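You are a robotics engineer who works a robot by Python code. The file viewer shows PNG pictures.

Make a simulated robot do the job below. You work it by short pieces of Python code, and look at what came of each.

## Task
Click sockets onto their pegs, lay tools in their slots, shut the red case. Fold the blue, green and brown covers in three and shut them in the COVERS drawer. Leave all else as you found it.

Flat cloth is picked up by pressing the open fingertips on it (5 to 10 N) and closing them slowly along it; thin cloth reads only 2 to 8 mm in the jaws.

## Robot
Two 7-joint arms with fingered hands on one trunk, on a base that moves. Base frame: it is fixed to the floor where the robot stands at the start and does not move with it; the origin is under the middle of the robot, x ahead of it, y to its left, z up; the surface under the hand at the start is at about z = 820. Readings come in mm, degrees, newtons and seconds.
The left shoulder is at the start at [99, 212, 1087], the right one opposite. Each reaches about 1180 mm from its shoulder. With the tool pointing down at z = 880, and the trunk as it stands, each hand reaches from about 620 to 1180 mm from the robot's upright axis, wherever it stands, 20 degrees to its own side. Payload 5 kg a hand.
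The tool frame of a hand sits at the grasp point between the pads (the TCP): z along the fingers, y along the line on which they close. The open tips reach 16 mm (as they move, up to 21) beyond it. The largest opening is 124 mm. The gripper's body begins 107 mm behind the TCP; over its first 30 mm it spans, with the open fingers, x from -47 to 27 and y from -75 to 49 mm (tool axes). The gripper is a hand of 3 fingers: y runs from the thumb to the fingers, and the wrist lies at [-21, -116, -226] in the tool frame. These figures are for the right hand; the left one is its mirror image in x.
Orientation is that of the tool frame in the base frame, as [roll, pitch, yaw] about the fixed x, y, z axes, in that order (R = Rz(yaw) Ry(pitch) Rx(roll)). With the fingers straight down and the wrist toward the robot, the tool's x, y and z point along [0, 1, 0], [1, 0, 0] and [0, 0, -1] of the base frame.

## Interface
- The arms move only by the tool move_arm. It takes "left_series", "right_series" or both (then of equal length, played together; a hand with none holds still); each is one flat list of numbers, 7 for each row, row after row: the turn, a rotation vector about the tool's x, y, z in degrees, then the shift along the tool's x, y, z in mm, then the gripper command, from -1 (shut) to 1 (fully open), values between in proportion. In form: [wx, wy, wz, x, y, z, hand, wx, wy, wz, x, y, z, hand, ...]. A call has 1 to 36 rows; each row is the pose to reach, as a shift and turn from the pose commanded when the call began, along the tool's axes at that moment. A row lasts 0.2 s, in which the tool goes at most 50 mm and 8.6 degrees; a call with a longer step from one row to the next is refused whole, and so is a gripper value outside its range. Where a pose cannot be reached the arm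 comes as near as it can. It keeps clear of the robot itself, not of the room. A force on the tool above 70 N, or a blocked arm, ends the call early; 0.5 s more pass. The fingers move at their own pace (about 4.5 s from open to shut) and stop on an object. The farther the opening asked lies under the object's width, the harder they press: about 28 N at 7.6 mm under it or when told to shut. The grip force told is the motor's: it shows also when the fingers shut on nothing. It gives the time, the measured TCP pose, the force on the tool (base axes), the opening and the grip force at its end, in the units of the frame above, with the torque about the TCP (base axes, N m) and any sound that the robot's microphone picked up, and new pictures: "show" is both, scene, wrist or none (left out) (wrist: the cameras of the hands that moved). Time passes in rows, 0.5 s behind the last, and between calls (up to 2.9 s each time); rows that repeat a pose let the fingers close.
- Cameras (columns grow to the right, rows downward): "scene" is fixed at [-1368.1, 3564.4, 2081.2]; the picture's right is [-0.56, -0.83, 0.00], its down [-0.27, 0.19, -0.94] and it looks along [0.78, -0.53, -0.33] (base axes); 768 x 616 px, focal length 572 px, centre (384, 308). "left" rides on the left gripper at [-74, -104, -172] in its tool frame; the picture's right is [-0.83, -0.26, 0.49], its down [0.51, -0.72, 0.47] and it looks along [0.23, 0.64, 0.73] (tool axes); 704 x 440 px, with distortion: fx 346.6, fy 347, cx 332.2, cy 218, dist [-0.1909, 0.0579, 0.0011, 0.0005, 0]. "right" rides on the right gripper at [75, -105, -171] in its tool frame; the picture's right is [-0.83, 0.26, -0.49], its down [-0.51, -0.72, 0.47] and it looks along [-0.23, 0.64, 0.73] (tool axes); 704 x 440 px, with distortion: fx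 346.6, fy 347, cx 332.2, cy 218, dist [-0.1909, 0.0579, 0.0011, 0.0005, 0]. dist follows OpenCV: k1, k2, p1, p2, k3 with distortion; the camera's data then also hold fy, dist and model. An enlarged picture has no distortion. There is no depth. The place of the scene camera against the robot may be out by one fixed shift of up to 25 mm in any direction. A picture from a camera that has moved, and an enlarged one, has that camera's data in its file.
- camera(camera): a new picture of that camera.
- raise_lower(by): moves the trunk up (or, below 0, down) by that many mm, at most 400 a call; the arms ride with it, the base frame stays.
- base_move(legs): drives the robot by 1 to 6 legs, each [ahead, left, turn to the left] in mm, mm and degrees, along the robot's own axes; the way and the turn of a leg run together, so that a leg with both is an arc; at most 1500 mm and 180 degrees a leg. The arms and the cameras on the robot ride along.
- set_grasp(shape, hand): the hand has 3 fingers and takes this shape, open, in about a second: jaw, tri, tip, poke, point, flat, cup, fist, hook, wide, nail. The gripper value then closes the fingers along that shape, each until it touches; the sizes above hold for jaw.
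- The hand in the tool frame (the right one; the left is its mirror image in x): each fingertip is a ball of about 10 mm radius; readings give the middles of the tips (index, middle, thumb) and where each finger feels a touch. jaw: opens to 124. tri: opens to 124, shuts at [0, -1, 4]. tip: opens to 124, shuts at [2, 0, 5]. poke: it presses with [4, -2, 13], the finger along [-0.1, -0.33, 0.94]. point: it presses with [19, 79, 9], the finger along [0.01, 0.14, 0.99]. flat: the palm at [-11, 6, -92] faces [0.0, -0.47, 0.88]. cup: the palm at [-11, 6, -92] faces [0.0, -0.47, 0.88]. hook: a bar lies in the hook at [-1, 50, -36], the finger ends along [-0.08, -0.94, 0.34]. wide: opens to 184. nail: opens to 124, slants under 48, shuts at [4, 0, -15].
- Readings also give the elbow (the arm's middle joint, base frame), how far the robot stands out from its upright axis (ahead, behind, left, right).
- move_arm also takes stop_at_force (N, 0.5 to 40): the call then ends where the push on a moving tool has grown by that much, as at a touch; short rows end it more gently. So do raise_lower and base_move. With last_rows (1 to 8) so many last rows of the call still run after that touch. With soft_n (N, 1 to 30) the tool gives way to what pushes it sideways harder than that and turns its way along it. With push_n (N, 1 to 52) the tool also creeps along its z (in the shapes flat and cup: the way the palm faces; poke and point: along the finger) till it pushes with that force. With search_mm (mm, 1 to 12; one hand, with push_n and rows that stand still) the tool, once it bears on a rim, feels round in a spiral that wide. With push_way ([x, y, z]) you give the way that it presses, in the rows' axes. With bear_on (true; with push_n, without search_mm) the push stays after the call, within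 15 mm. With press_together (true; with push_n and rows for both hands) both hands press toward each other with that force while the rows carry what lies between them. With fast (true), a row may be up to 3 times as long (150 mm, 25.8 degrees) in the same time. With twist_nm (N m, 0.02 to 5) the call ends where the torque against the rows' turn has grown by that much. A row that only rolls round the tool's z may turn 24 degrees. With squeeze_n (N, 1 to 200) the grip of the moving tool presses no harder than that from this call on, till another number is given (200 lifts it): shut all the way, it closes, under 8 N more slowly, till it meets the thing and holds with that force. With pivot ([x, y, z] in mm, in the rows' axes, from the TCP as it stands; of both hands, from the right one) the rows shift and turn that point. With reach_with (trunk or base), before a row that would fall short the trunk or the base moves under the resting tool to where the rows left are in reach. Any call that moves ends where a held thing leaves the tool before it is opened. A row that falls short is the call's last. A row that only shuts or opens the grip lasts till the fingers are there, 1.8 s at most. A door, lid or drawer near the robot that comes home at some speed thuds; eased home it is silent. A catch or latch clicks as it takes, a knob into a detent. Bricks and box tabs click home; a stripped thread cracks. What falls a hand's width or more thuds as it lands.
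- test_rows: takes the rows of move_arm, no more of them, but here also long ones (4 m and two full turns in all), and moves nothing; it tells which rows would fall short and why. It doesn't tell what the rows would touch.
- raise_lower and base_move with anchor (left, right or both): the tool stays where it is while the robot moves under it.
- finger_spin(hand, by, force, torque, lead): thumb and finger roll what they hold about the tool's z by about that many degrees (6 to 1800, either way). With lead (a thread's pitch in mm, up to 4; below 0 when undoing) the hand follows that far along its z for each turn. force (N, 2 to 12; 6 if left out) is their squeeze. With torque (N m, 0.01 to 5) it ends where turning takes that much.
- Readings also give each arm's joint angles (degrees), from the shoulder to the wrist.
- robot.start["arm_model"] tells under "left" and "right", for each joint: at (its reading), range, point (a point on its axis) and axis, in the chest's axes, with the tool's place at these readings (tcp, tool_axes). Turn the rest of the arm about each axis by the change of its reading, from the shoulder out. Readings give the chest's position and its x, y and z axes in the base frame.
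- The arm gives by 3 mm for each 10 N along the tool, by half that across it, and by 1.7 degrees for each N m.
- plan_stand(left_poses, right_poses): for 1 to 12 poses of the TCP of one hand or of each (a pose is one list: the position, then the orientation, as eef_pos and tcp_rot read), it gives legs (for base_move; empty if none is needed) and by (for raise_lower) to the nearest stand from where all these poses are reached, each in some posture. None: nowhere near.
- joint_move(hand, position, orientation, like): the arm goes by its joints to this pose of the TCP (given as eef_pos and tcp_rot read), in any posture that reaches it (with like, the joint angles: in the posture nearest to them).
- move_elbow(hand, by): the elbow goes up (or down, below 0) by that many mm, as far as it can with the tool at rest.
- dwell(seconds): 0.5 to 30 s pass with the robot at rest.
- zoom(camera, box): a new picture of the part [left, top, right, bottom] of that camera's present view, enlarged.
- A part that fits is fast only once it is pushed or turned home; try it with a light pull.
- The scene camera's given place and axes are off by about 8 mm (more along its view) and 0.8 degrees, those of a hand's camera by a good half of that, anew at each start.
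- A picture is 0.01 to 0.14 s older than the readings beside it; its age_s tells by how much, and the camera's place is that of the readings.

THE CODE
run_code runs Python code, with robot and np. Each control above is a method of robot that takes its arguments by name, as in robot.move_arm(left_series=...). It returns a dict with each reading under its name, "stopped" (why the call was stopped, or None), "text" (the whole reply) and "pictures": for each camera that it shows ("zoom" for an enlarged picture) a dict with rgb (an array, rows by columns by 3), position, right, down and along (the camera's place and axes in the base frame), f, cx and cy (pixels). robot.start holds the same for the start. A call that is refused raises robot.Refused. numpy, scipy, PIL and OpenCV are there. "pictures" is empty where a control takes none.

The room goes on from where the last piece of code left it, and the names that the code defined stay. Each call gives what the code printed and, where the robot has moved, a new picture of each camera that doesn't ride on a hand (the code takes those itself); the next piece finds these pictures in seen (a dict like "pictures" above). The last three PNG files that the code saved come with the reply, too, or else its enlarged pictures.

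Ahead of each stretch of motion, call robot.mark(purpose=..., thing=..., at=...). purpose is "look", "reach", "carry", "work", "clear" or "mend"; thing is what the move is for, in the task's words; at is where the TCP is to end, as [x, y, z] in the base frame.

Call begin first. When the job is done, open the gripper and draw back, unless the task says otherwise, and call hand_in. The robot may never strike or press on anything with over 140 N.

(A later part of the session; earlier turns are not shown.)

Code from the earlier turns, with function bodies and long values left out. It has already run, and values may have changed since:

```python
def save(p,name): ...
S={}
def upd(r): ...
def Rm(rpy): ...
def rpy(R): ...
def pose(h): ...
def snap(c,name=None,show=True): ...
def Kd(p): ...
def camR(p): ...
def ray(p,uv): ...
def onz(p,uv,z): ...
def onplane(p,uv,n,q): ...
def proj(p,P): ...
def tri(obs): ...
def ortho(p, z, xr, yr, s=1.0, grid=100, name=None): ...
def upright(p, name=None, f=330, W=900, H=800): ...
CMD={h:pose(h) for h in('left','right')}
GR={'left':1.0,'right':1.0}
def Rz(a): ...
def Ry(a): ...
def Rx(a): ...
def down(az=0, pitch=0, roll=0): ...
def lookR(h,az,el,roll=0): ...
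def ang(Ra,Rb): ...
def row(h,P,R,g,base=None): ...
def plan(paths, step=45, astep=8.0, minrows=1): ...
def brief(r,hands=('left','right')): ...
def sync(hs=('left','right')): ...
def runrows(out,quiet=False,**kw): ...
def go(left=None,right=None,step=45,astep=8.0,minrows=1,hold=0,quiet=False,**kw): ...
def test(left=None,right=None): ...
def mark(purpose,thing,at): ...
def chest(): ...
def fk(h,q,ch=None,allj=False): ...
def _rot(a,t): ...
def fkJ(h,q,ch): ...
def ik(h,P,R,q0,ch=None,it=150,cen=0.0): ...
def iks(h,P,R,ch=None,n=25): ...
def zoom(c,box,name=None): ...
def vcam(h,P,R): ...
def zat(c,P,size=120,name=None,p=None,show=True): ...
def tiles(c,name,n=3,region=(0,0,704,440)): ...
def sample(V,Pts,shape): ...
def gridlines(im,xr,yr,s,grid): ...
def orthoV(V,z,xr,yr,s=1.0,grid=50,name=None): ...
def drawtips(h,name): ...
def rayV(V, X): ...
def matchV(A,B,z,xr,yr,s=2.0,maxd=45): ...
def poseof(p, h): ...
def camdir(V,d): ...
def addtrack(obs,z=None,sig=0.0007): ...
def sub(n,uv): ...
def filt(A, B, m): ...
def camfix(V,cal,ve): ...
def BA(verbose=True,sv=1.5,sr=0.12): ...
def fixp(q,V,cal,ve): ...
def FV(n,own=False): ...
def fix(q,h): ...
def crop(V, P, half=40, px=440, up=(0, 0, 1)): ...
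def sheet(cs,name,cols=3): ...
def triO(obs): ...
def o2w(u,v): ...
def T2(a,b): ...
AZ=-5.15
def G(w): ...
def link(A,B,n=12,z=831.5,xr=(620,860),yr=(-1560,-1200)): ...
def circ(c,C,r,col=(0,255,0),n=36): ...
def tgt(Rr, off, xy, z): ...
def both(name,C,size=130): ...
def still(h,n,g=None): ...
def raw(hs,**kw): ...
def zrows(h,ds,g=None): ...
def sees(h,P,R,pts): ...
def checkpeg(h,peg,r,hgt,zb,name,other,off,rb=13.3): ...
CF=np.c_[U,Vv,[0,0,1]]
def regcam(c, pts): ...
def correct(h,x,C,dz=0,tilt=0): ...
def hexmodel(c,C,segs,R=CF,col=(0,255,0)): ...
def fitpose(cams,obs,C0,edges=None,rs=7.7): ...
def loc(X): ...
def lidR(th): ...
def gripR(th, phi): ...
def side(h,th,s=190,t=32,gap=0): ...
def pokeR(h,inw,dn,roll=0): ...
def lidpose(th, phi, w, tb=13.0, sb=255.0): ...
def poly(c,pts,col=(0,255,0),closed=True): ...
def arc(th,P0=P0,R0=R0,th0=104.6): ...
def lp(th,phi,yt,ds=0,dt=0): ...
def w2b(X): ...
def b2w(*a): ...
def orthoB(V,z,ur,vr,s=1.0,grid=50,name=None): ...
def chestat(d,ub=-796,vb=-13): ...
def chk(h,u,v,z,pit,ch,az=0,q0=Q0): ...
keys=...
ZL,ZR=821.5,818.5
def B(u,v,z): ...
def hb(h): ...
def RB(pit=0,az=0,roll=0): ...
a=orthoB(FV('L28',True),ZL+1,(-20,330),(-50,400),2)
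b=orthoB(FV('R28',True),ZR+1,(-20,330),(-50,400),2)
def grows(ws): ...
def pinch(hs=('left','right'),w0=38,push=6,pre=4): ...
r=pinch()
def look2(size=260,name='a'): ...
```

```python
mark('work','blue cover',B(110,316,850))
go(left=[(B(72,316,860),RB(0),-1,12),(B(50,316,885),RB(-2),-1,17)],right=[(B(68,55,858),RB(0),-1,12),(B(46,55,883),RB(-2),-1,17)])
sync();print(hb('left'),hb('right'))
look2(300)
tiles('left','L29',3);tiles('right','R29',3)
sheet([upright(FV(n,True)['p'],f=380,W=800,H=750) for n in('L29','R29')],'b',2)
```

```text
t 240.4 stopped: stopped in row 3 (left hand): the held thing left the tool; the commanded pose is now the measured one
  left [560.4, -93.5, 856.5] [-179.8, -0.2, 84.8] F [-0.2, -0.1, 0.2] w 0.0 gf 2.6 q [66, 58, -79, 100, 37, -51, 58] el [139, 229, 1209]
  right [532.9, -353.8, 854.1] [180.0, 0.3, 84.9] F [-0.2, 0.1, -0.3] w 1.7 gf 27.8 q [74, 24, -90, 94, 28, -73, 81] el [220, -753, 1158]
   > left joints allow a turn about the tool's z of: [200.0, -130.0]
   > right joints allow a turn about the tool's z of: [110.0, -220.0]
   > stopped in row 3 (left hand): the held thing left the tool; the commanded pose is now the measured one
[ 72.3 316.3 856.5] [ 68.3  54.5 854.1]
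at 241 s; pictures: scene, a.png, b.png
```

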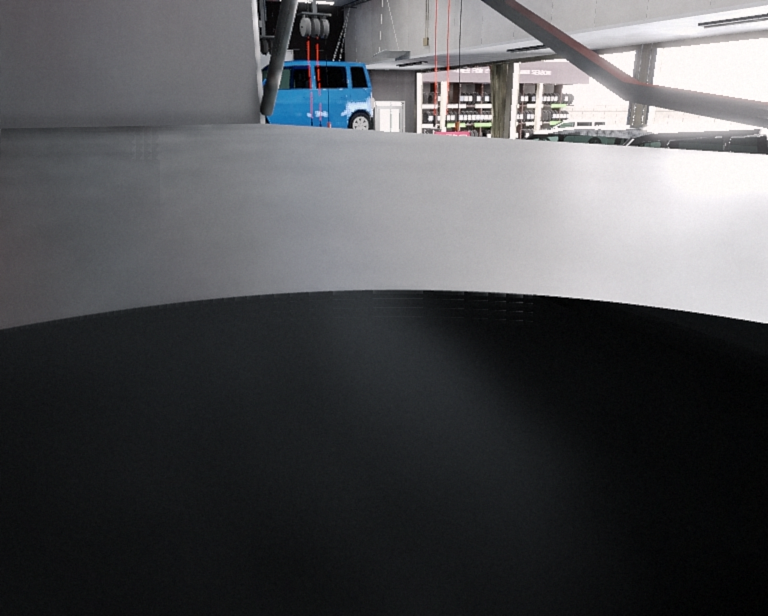

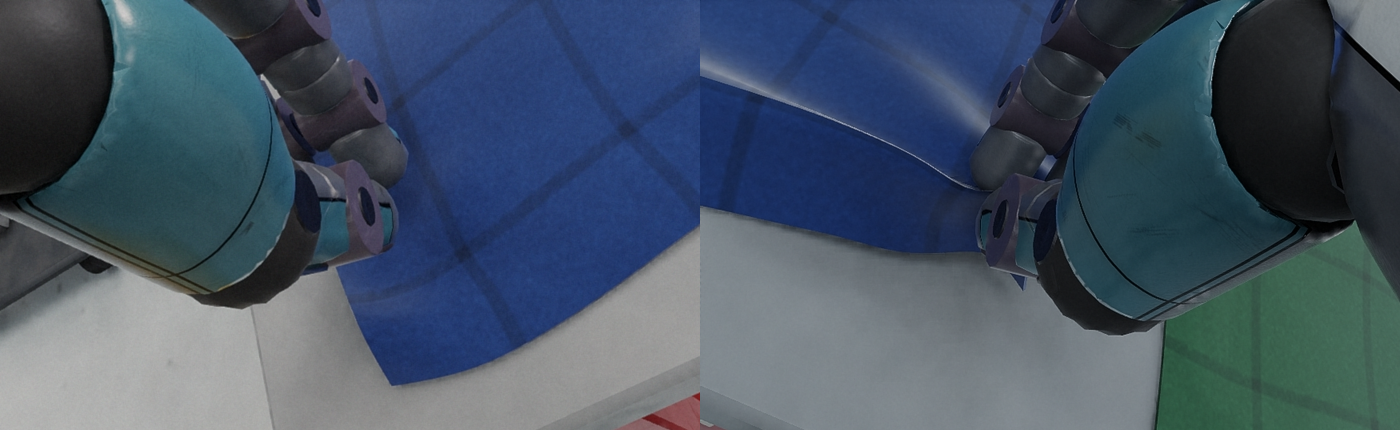

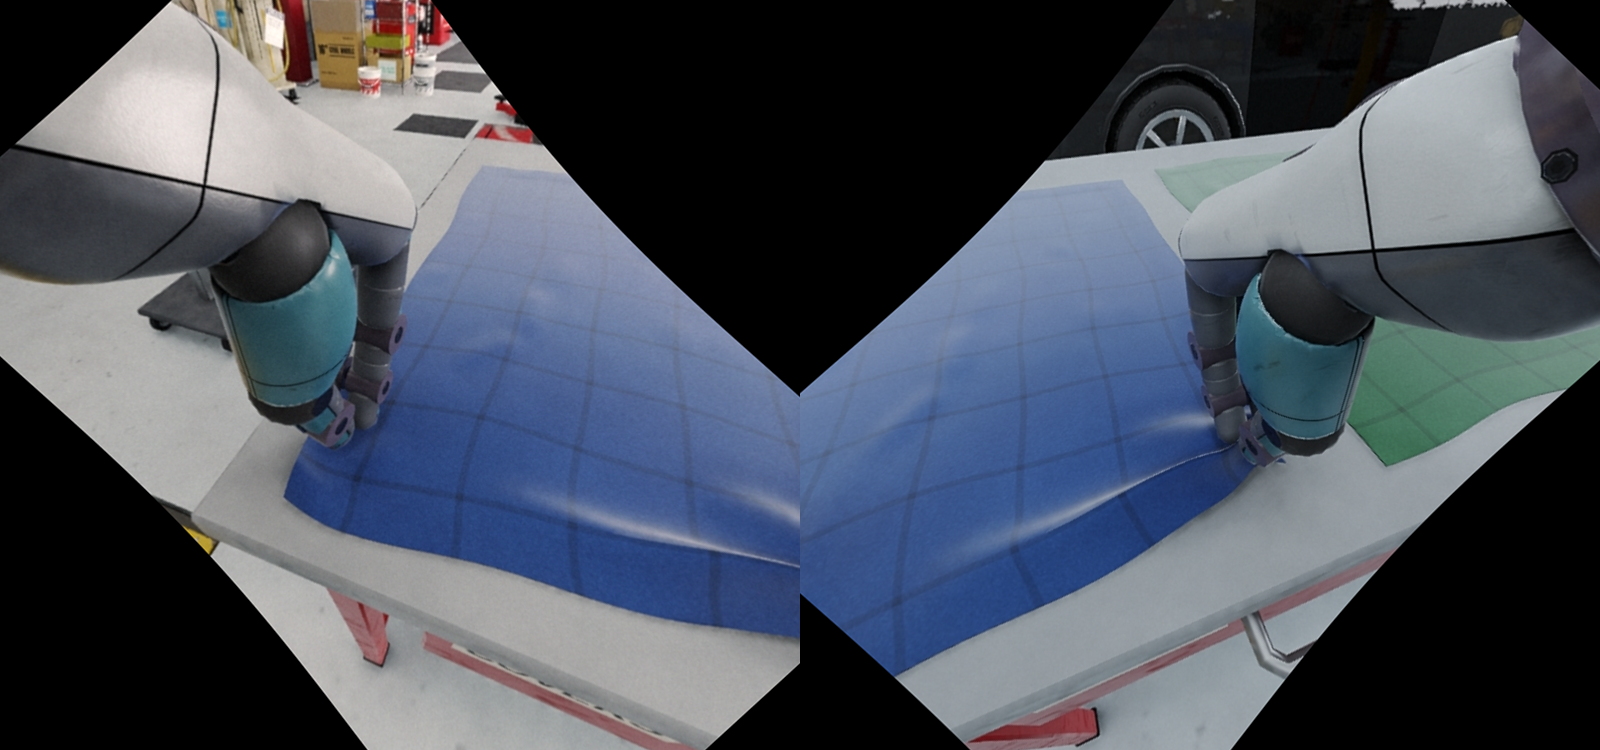

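```python
a=orthoB(FV('L29',True),ZL+2,(-20,250),(100,400),3,name='b')
mark('mend','blue cover',B(92,314,838))
go(left=[(B(84,314,858),RB(0),G(56)),(B(92,314,852),RB(0),G(56))],hold=1)
tiles('left','L30',3)
a=orthoB(FV('L30',True),ZL+2,(-20,250),(100,400),3,name='a')
```

```text
t 242.5 stopped: None
  left [579.9, -97.4, 852.4] [179.9, 0.0, 84.9] F [-0.2, -0.2, 0.0] w 55.7 gf 0.1 q [67, 56, -78, 97, 38, -50, 56] el [150, 218, 1203]
   > left joints allow a turn about the tool's z of: [190.0, -140.0]
at 243 s; pictures: scene, b.png, a.png
```

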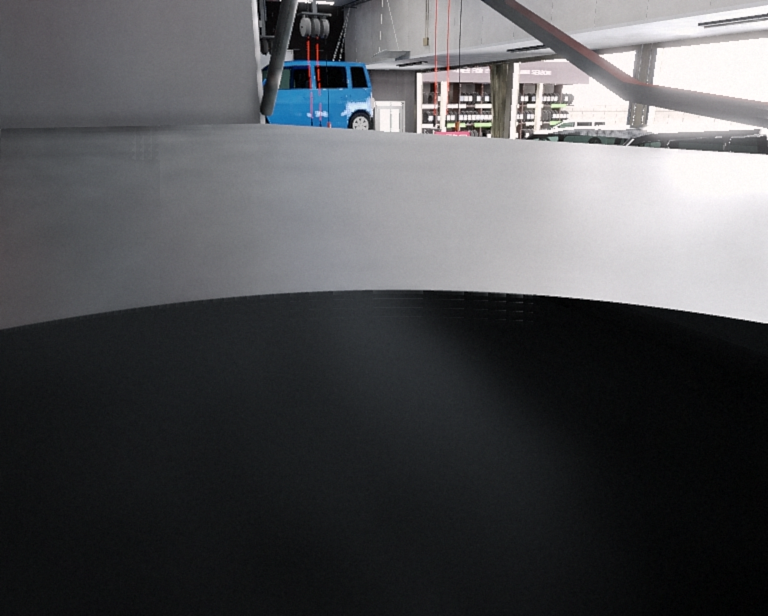

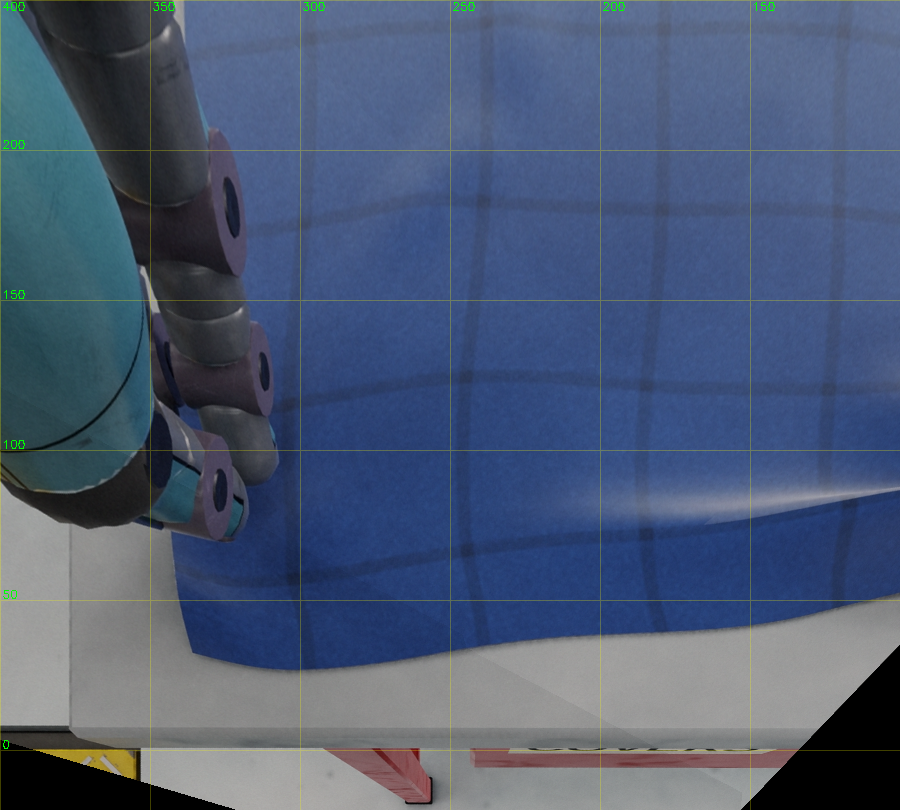

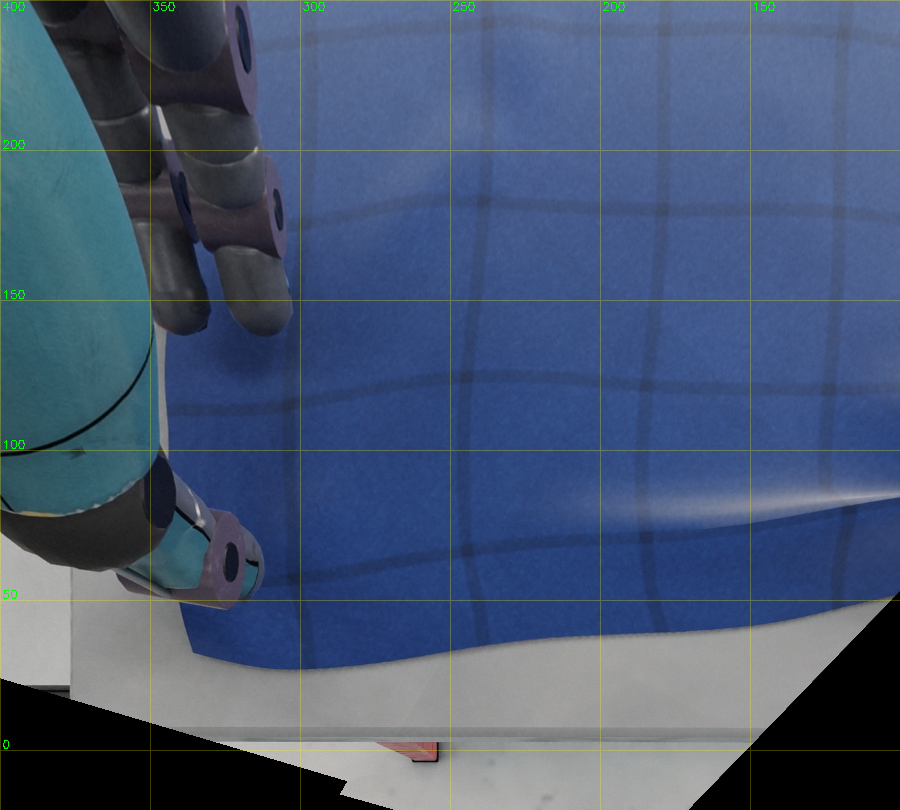

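```python
go(left=[(B(78,312,ZL+21),RB(0),G(52),12)],quiet=True)
r=pinch(('left',),52,7,3)
look2(300)
```

```text
t 244.6 stopped: None
  left [566.9, -98.5, 838.1] [-180.0, 0.0, 84.9] F [-0.7, 0.2, 10.3] w 52.2 gf 0.1 q [65, 57, -78, 98, 36, -50, 58] el [143, 220, 1196]
   > left_mean force: [-0.24, 0.18, 4.63]
   > right_mean force: [-0.12, 0.18, -0.7]
   > left joints allow a turn about the tool's z of: [200.0, -140.0]
t 250.9 stopped: None
  left [566.0, -99.1, 836.8] [179.7, 0.2, 84.8] F [-2.1, -0.1, 5.8] w 8.2 gf 28.2 q [64, 57, -78, 98, 36, -49, 58] el [142, 220, 1195]
   > left_mean force: [-0.5, 0.23, 6.67]
   > left_touch: [[-13.2, 13.8, 14.7], -, -]
   > right_mean force: [-0.27, 0.12, -0.43]
   > left joints allow a turn about the tool's z of: [200.0, -140.0]
left [ 78.4 311.2 836.8] [[-7.9, 13.2, 4.0], [14.4, 10.2, 2.4], [-0.5, -6.0, 0.9]]
at 254 s; pictures: scene, a.png
```

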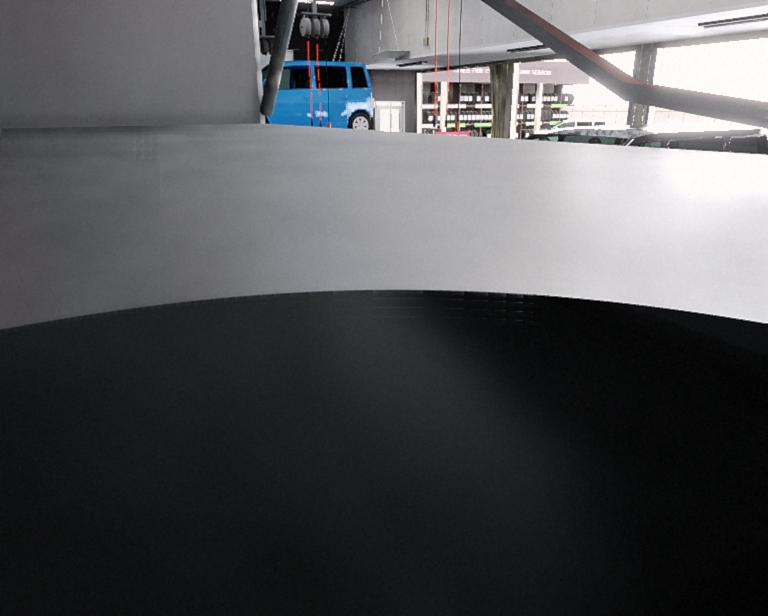

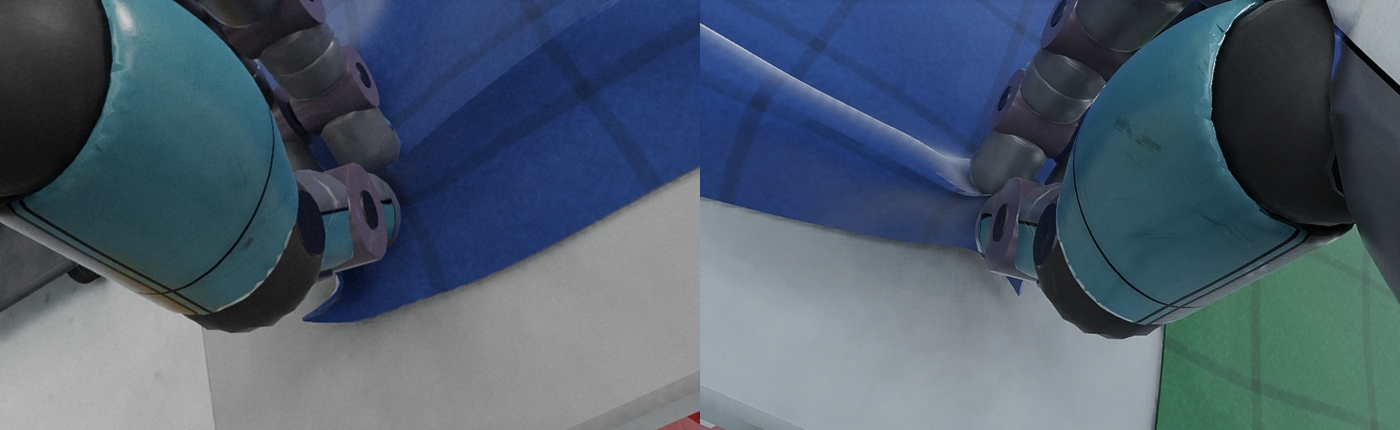

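```python
mark('work','blue cover',B(110,312,850))
r=go(left=[(B(74,312,856),RB(0),-1,10),(B(40,312,878),RB(-2),-1,18),(B(-130,312,878),RB(-10),-1,24)],right=[(B(65,54,855),RB(0),-1,10),(B(30,54,875),RB(-2),-1,18),(B(-140,54,875),RB(-10),-1,24)])
sync();print(hb('left'),hb('right'))
def both_ortho(tag,ur,vr,s=1.5,name='a',dz=2):
    tiles('left','L'+tag,3);tiles('right','R'+tag,3)
    a=orthoB(FV('L'+tag,True),ZL+dz,ur,vr,s);b=orthoB(FV('R'+tag,True),ZR+dz,ur,vr,s);sheet([a,b],name,2)
def both_up(tag,name='b'): sheet([upright(FV(n+tag,True)['p'],f=380,W=800,H=750) for n in('L','R')],name,2)
both_ortho('31',(-100,450),(-80,440));both_up('31')
```

```text
t 257.1 stopped: None
  left [358.0, -79.2, 876.1] [-169.7, -0.4, 85.0] F [0.1, -0.1, 0.0] w 5.7 gf 27.8 q [60, 73, -78, 125, 39, -61, 64] el [47, 295, 1252]
  right [325.3, -336.1, 875.2] [-170.1, -0.1, 84.7] F [-0.3, 0.2, -0.4] w 1.5 gf 28.0 q [70, 29, -91, 120, 32, -90, 91] el [187, -789, 1137]
   > left joints allow a turn about the tool's z of: [220.0, -110.0]
   > right joints allow a turn about the tool's z of: [80.0, -250.0]
[-130.6  312.3  876.1] [-140.1   53.5  875.2]
at 258 s; pictures: scene, a.png, b.png
```

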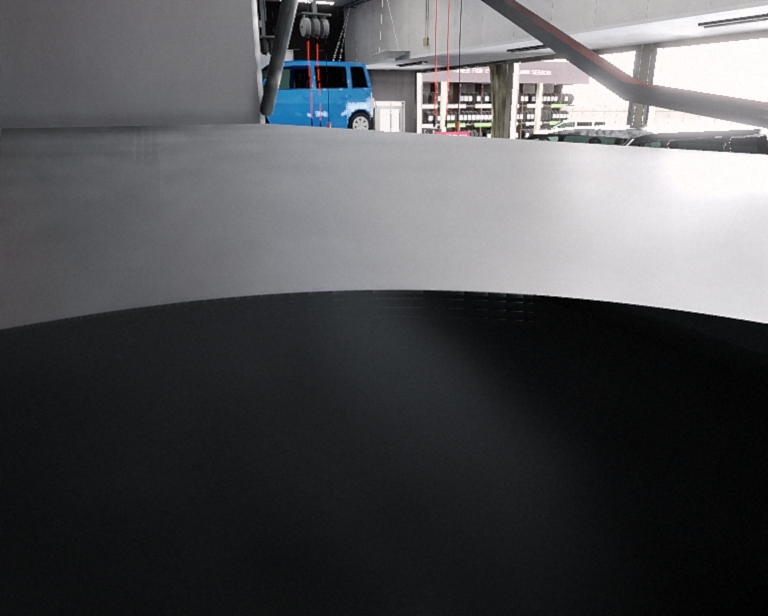

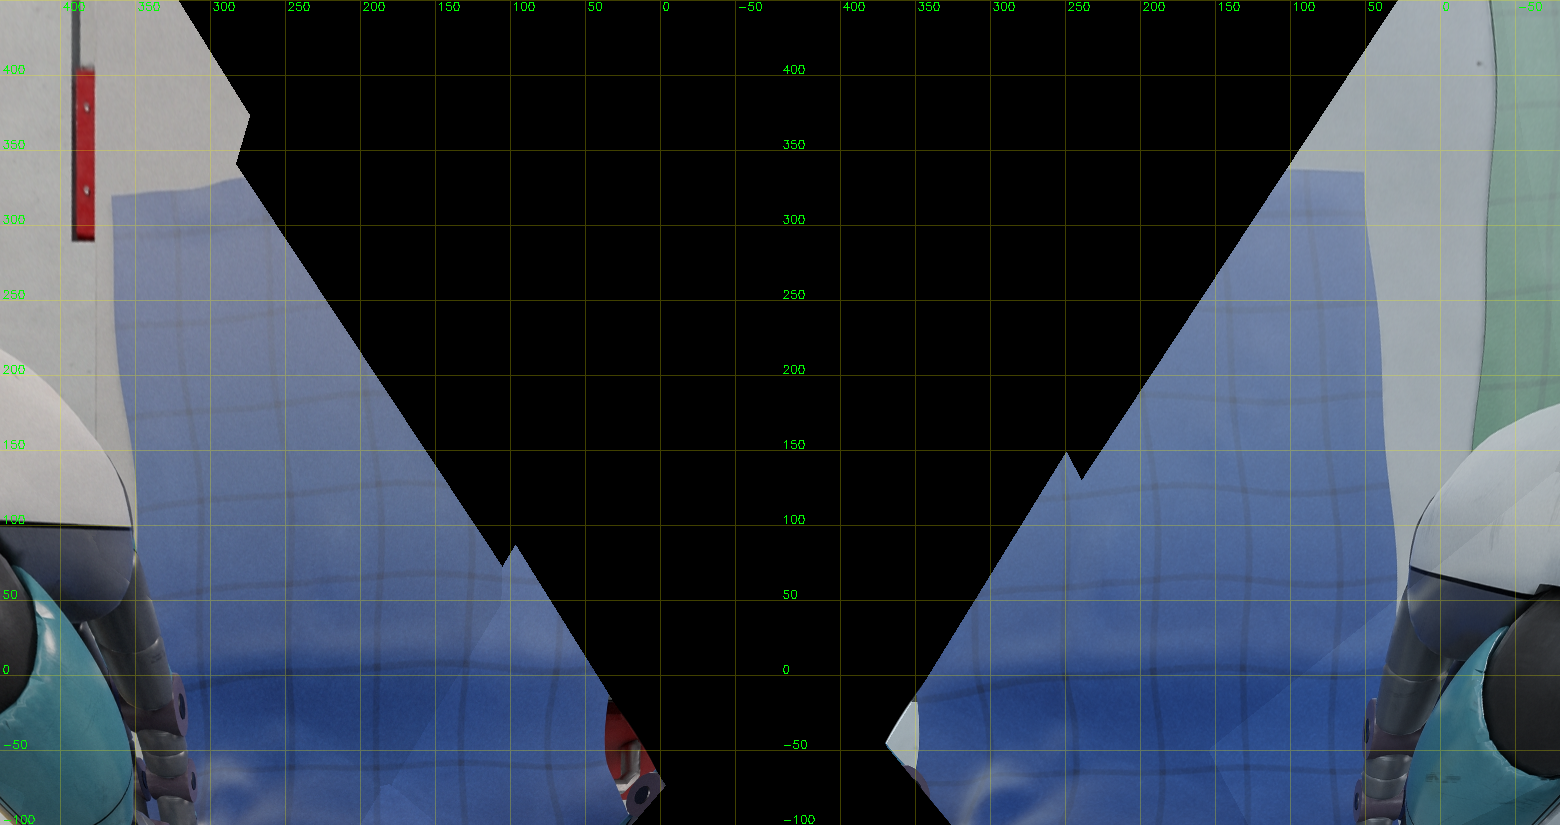

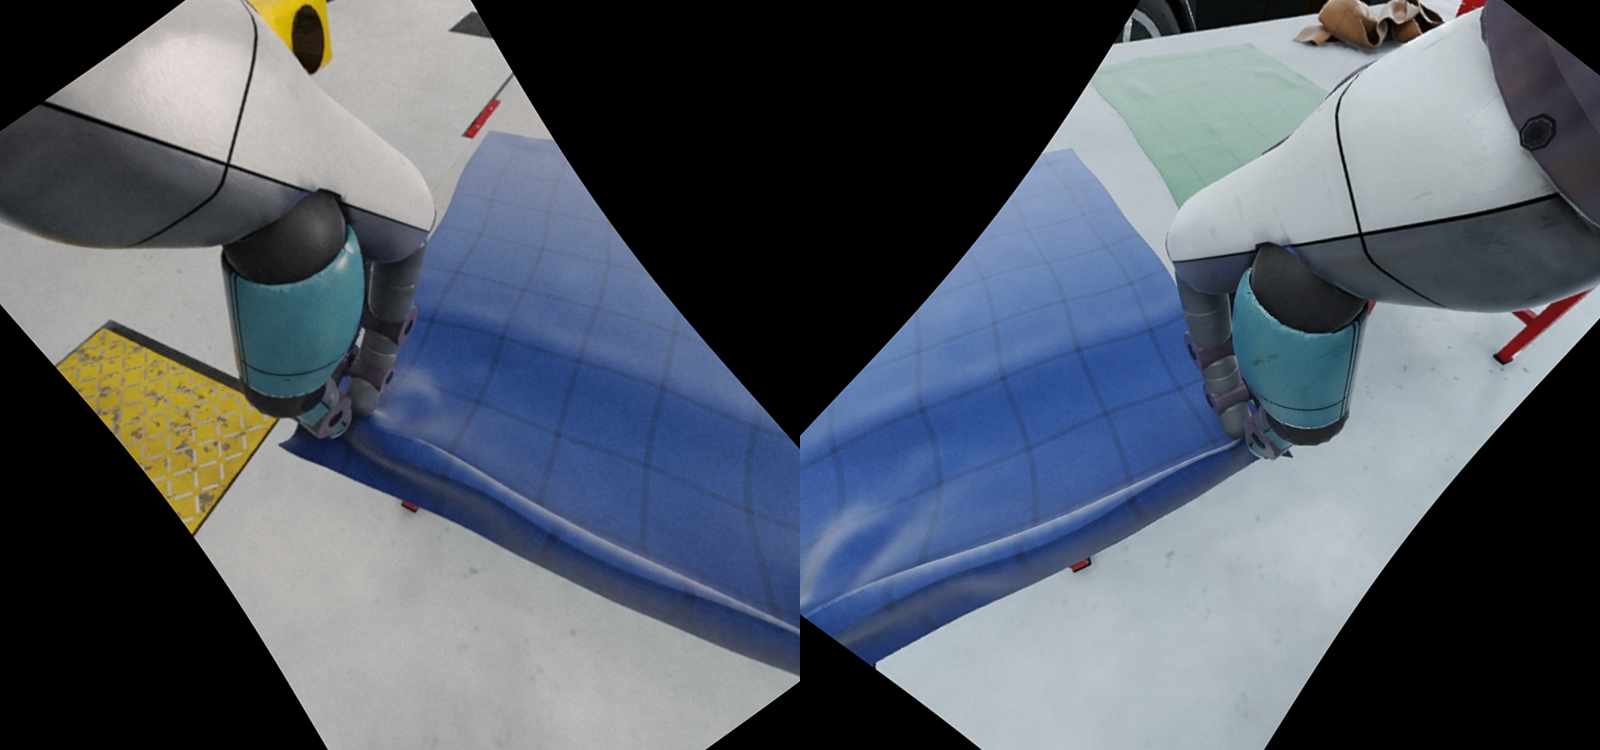

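```python
for h,u,v in(('left',50,324),('right',92,67)): print([chk(h,u,v,855,p,chest(),0,S[h+'_joint angles']) for p in(-30,-40,-50)])
mark('work','blue cover',B(50,324,852))
r=go(left=[(B(-85,314,897),RB(-17,1),-1,20),(B(-25,318,905),RB(-26,2),-1,20),(B(25,322,882),RB(-35,3),-1,18),(B(50,324,853),RB(-40,3),-1,12)],
     right=[(B(-80,56,897),RB(-17,1),-1,20),(B(0,61,905),RB(-26,2),-1,20),(B(62,65,882),RB(-35,3),-1,18),(B(90,67,851),RB(-40,3),-1,12)])
both_ortho('32',(-100,300),(-50,420),1.8,dz=6);both_up('32')
```

```text
[(42, 1206), (36, 1214), (29, 1218)]
[(37, 1186), (32, 1194), (26, 1196)]
t 261.4 stopped: None
  left [539.9, -84.3, 853.0] [-140.2, 0.1, 87.7] F [1.6, -0.1, -0.1] w 4.4 gf 28.0 q [74, 45, -78, 75, 75, -80, 32] el [221, 148, 1204]
  right [556.9, -342.0, 851.1] [-140.0, 0.0, 87.9] F [-0.5, 0.4, 0.0] w 1.5 gf 28.6 q [77, 8, -80, 56, 69, -84, 44] el [267, -632, 1174]
   > left joints allow a turn about the tool's z of: [90.0, -110.0]
   > right joints allow a turn about the tool's z of: [60.0, -70.0]
at 262 s; pictures: scene, a.png, b.png
```

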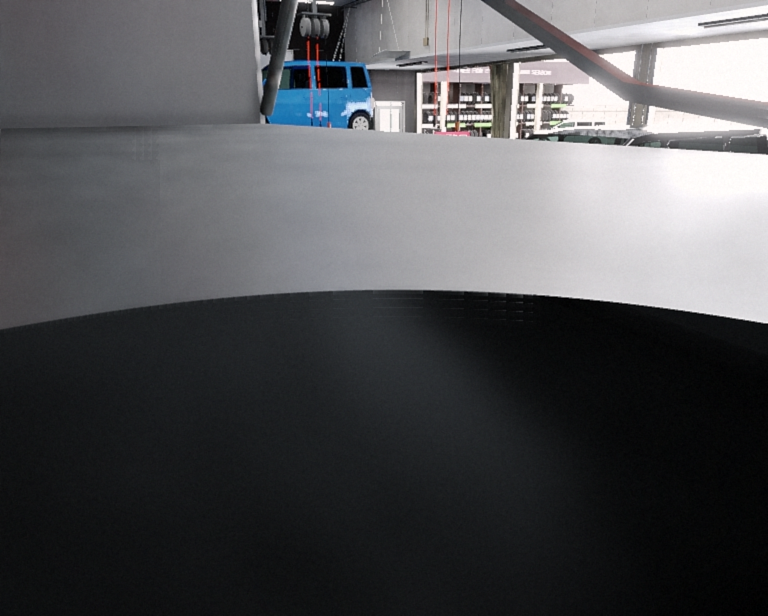

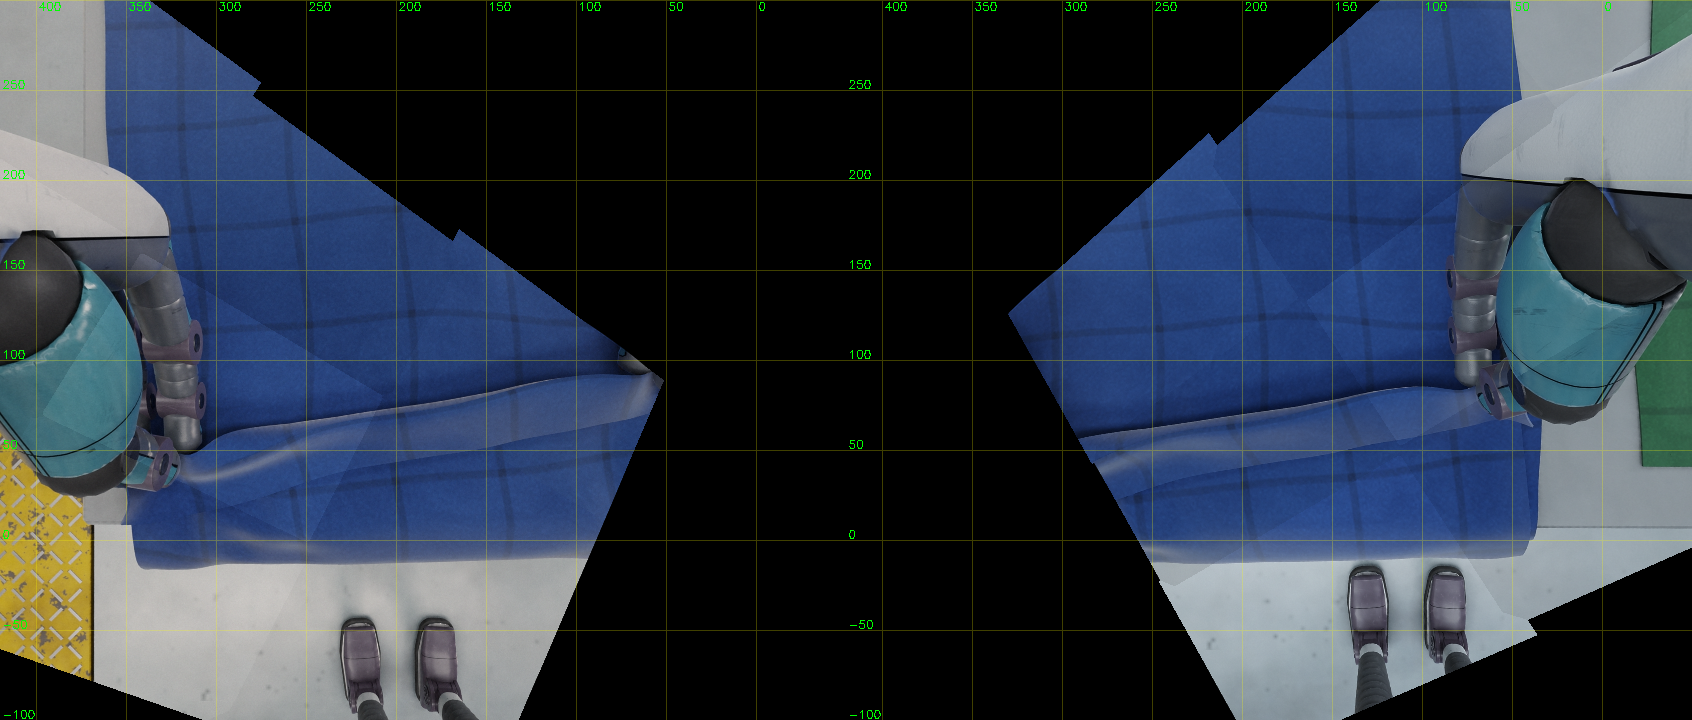

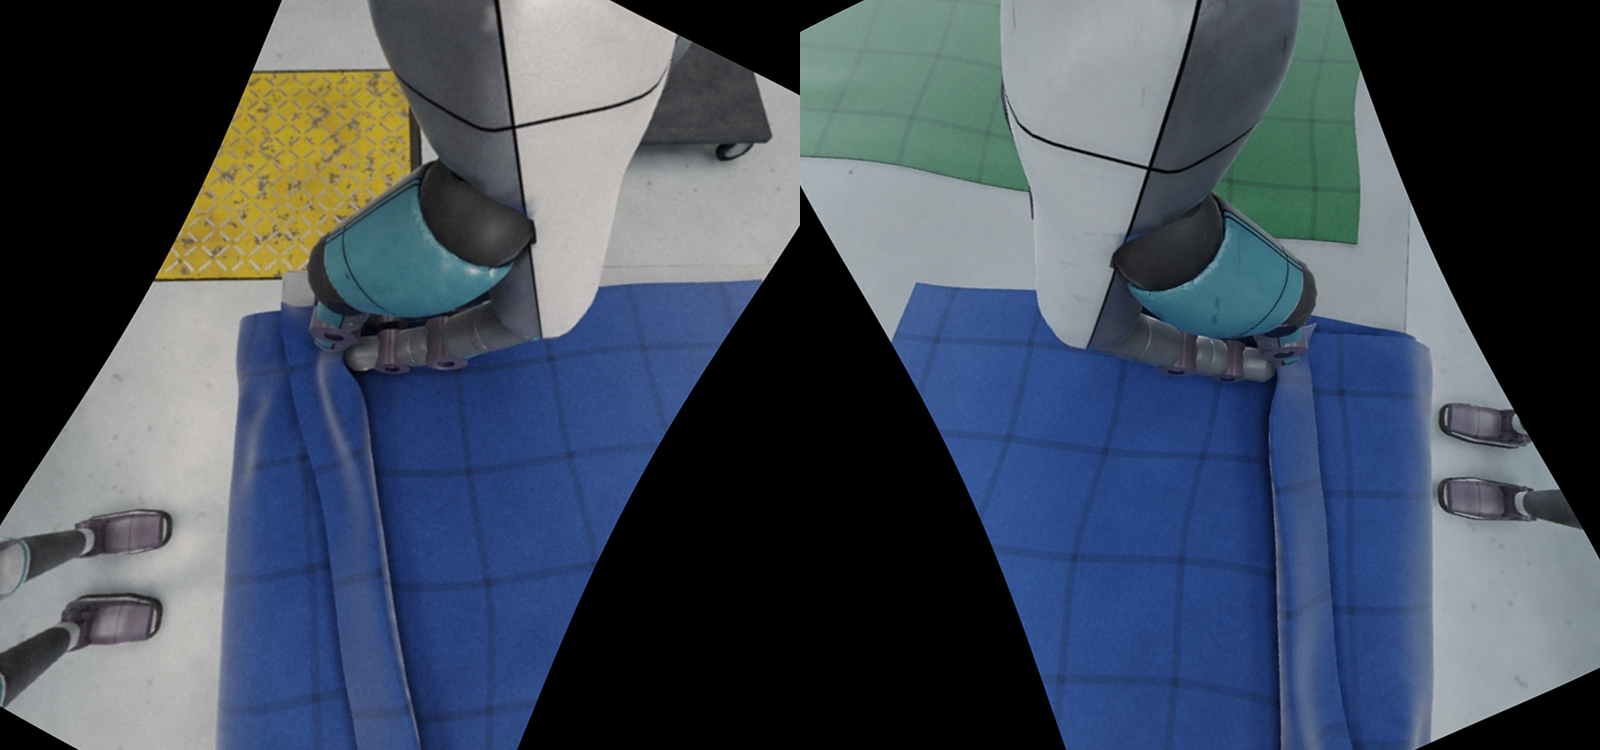

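```python
go(left=[(B(64,324,852),RB(-40,3),-1,8)],quiet=True)
mark('clear','blue cover',B(200,326,870))
r=go(left=[(B(66,324,856),RB(-38,3),G(14)),(B(70,324,858),RB(-34,3),G(28)),(B(100,325,858),RB(-22,3),G(36),12),(B(150,326,858),RB(-8,3),G(44),14)],
     right=[(B(92,67,854),RB(-38,3),G(14)),(B(96,67,856),RB(-34,3),G(28)),(B(124,68,856),RB(-22,3),G(36),12),(B(172,70,856),RB(-8,3),G(44),14)])
both_ortho('33',(-60,380),(-50,420),1.8,dz=5);both_up('33')
```

```text
t 265.5 stopped: None
  left [639.3, -90.6, 857.2] [-171.7, 0.1, 87.8] F [-0.1, -0.1, -0.2] w 42.9 gf 0.1 q [71, 49, -77, 82, 52, -56, 44] el [198, 172, 1200]
  right [637.8, -346.3, 854.8] [-171.9, 0.2, 88.2] F [-0.2, -0.2, -0.6] w 41.8 gf 0.0 q [78, 14, -86, 70, 44, -65, 61] el [257, -682, 1178]
   > left joints allow a turn about the tool's z of: [110.0, -140.0]
   > right joints allow a turn about the tool's z of: [80.0, -90.0]
at 266 s; pictures: scene, a.png, b.png
```

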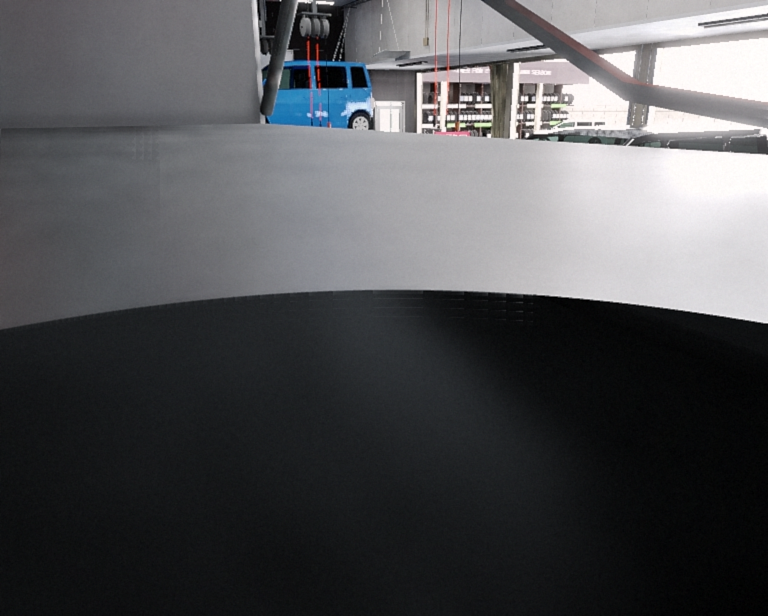

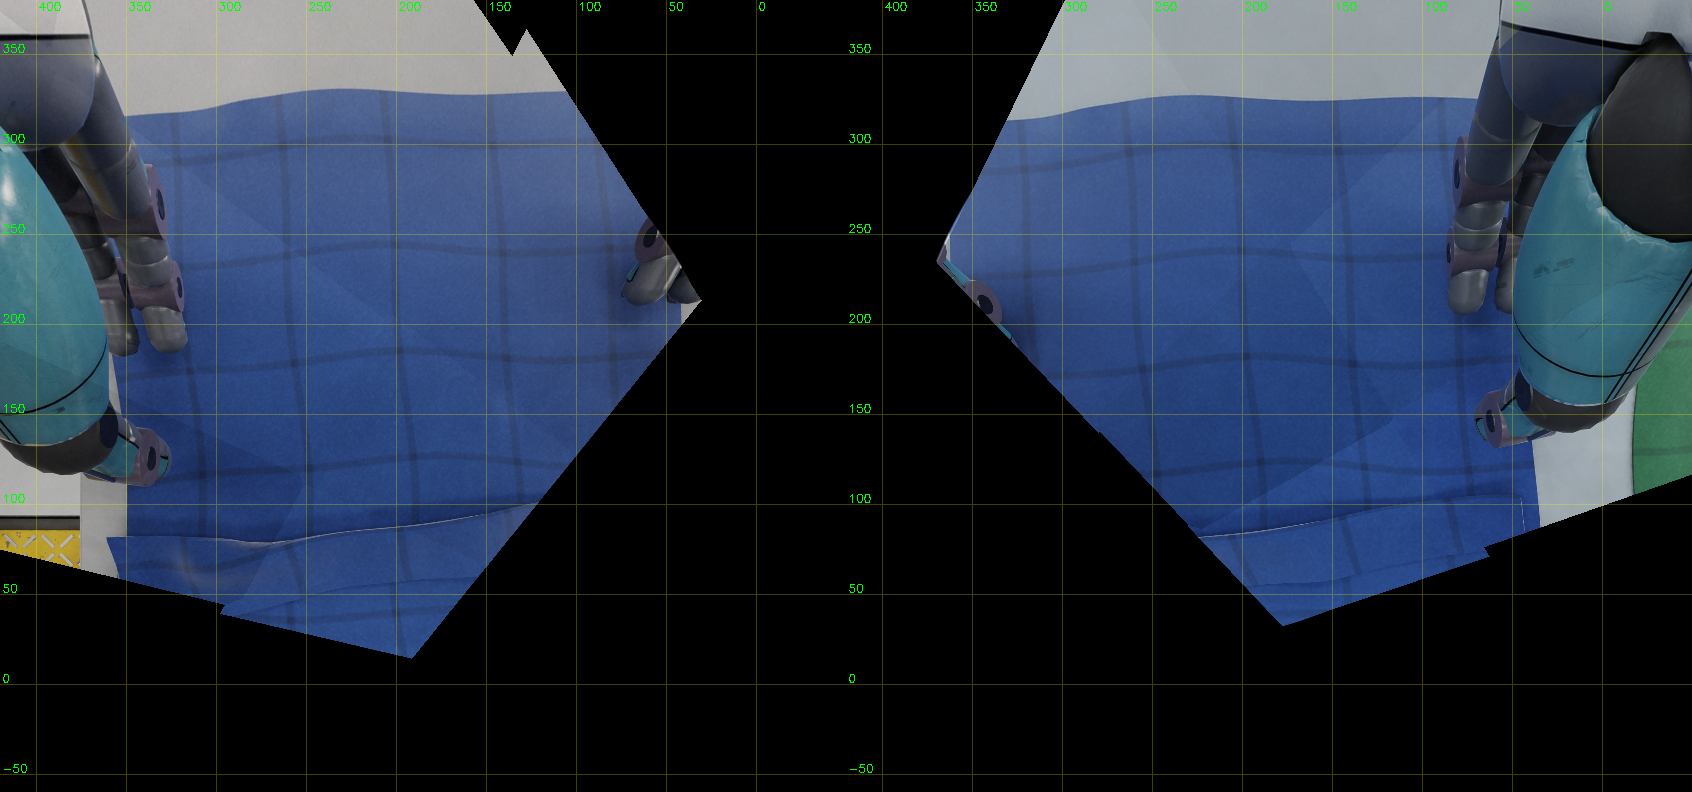

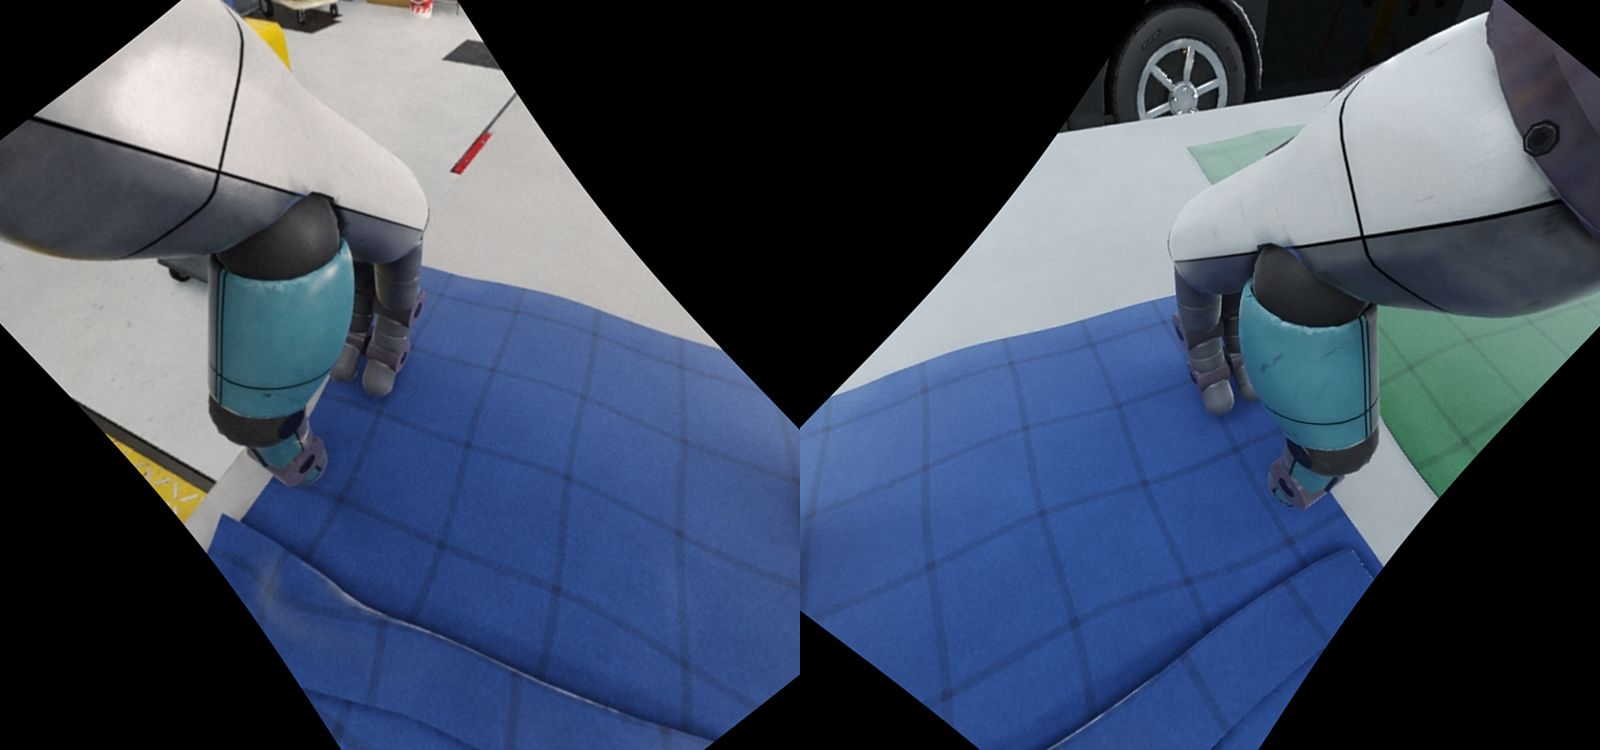

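```python
def fing(h,u,v,z,R,w=42):  # TCP that puts the middle of the two fingertips' balls at (u,v,z)
    return B(u,v,z)-R@[4*(1 if h=='left' else -1),w/2+10,4.5]
Rb=RB(-14,3)
mark('mend','blue cover',fing('left',122,295,838,Rb))
go(left=[(fing('left',95,305,866,Rb),Rb,G(42),25),(fing('left',54,292,862,Rb),Rb,G(42),22),(fing('left',52,290,ZL+26,Rb),Rb,G(42),10)],
   right=[(fing('right',115,85,864,Rb),Rb,G(42),25),(fing('right',80,98,860,Rb),Rb,G(42),22),(fing('right',78,100,ZR+26,Rb),Rb,G(42),10)],quiet=True)
both_ortho('34',(-40,200),(0,400),2.2,dz=8)
```

```text
at 268 s; pictures: scene, a.png
```

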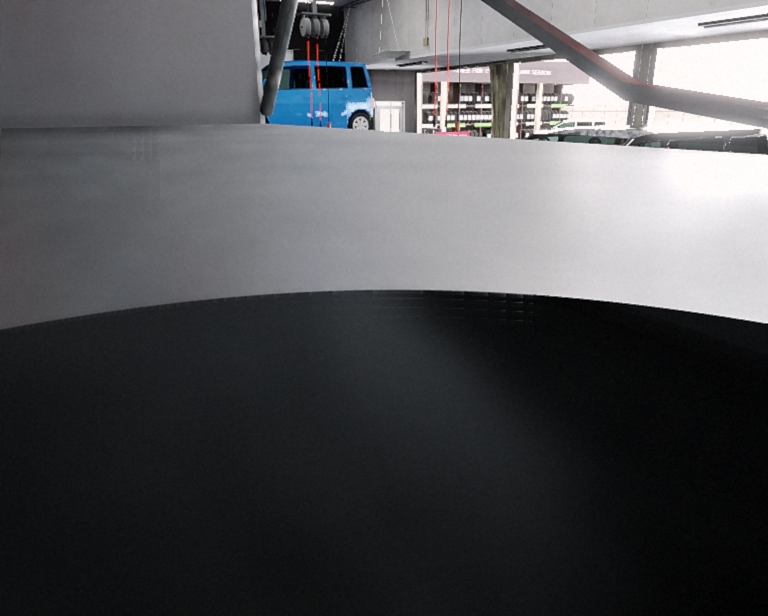

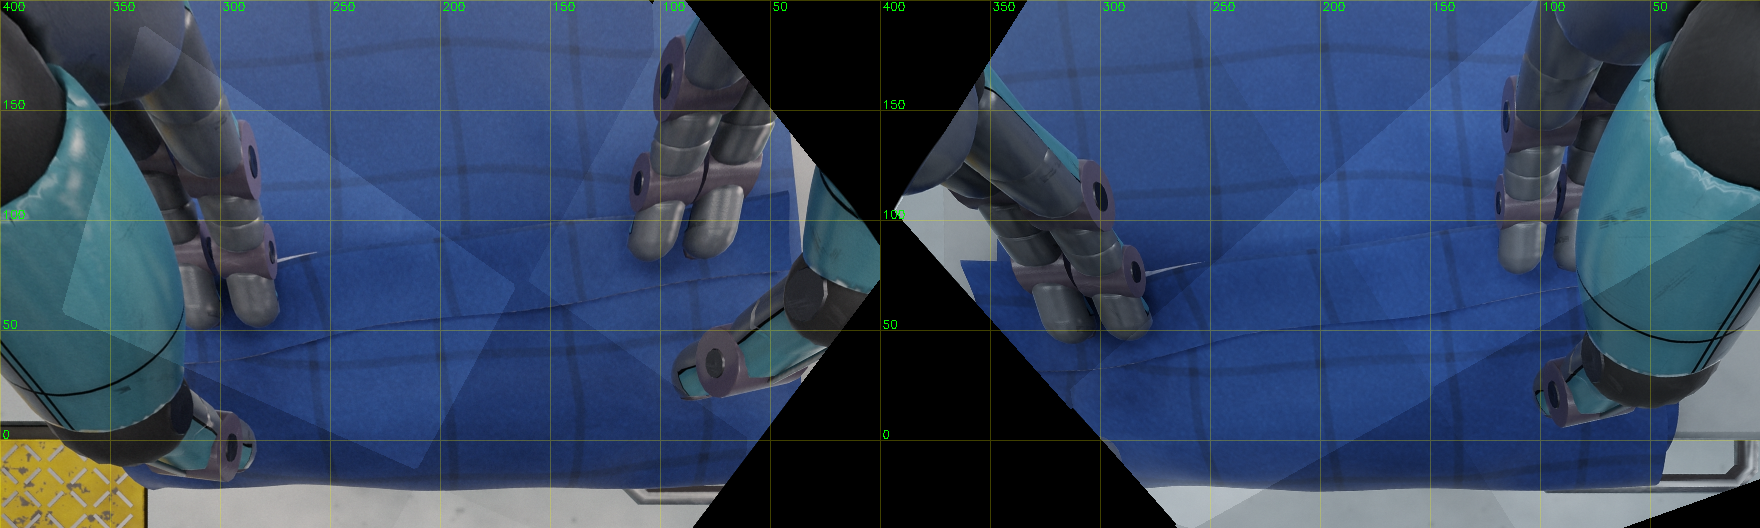

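```python
def wrow(h,d,g=None): return [0,0,0]+list(CMD[h][1].T@(CF@np.array(d,float)))+[GR[h] if g is None else g]
def sweep(ds,push=2.5,n=9,pre=4):
    a={h+'_series':[float(x) for t in [0]*pre+list(np.linspace(0,1,n+1)[1:]) for x in wrow(h,np.array(d,float)*t)] for h,d in ds.items()}
    return raw(list(ds),**a,push_n=push,push_way=[float(x) for x in CMD[list(ds)[0]][1].T@[0,0,-1]])
r=sweep({'left':(72,3,0),'right':(56,2,0)})
print(hb('left'),hb('right'))
both_ortho('35',(-40,200),(0,400),2.2,dz=6)
```

```text
t 270.8 stopped: None
  left [580.7, -124.7, 846.2] [-166.0, 0.2, 87.9] F [-0.6, -0.1, 2.2] w 42.4 gf 0.0 q [69, 49, -76, 89, 53, -62, 48] el [192, 175, 1192]
  right [573.7, -305.3, 841.2] [-166.0, -0.1, 88.1] F [-0.9, 0.1, 2.7] w 41.0 gf 0.1 q [75, 13, -85, 75, 45, -71, 64] el [251, -673, 1159]
   > left joints allow a turn about the tool's z of: [130.0, -40.0]
   > right joints allow a turn about the tool's z of: [40.0, -110.0]
[ 95.3 287.  846.2] [104.6 106.5 841.2]
at 271 s; pictures: scene, a.png
```

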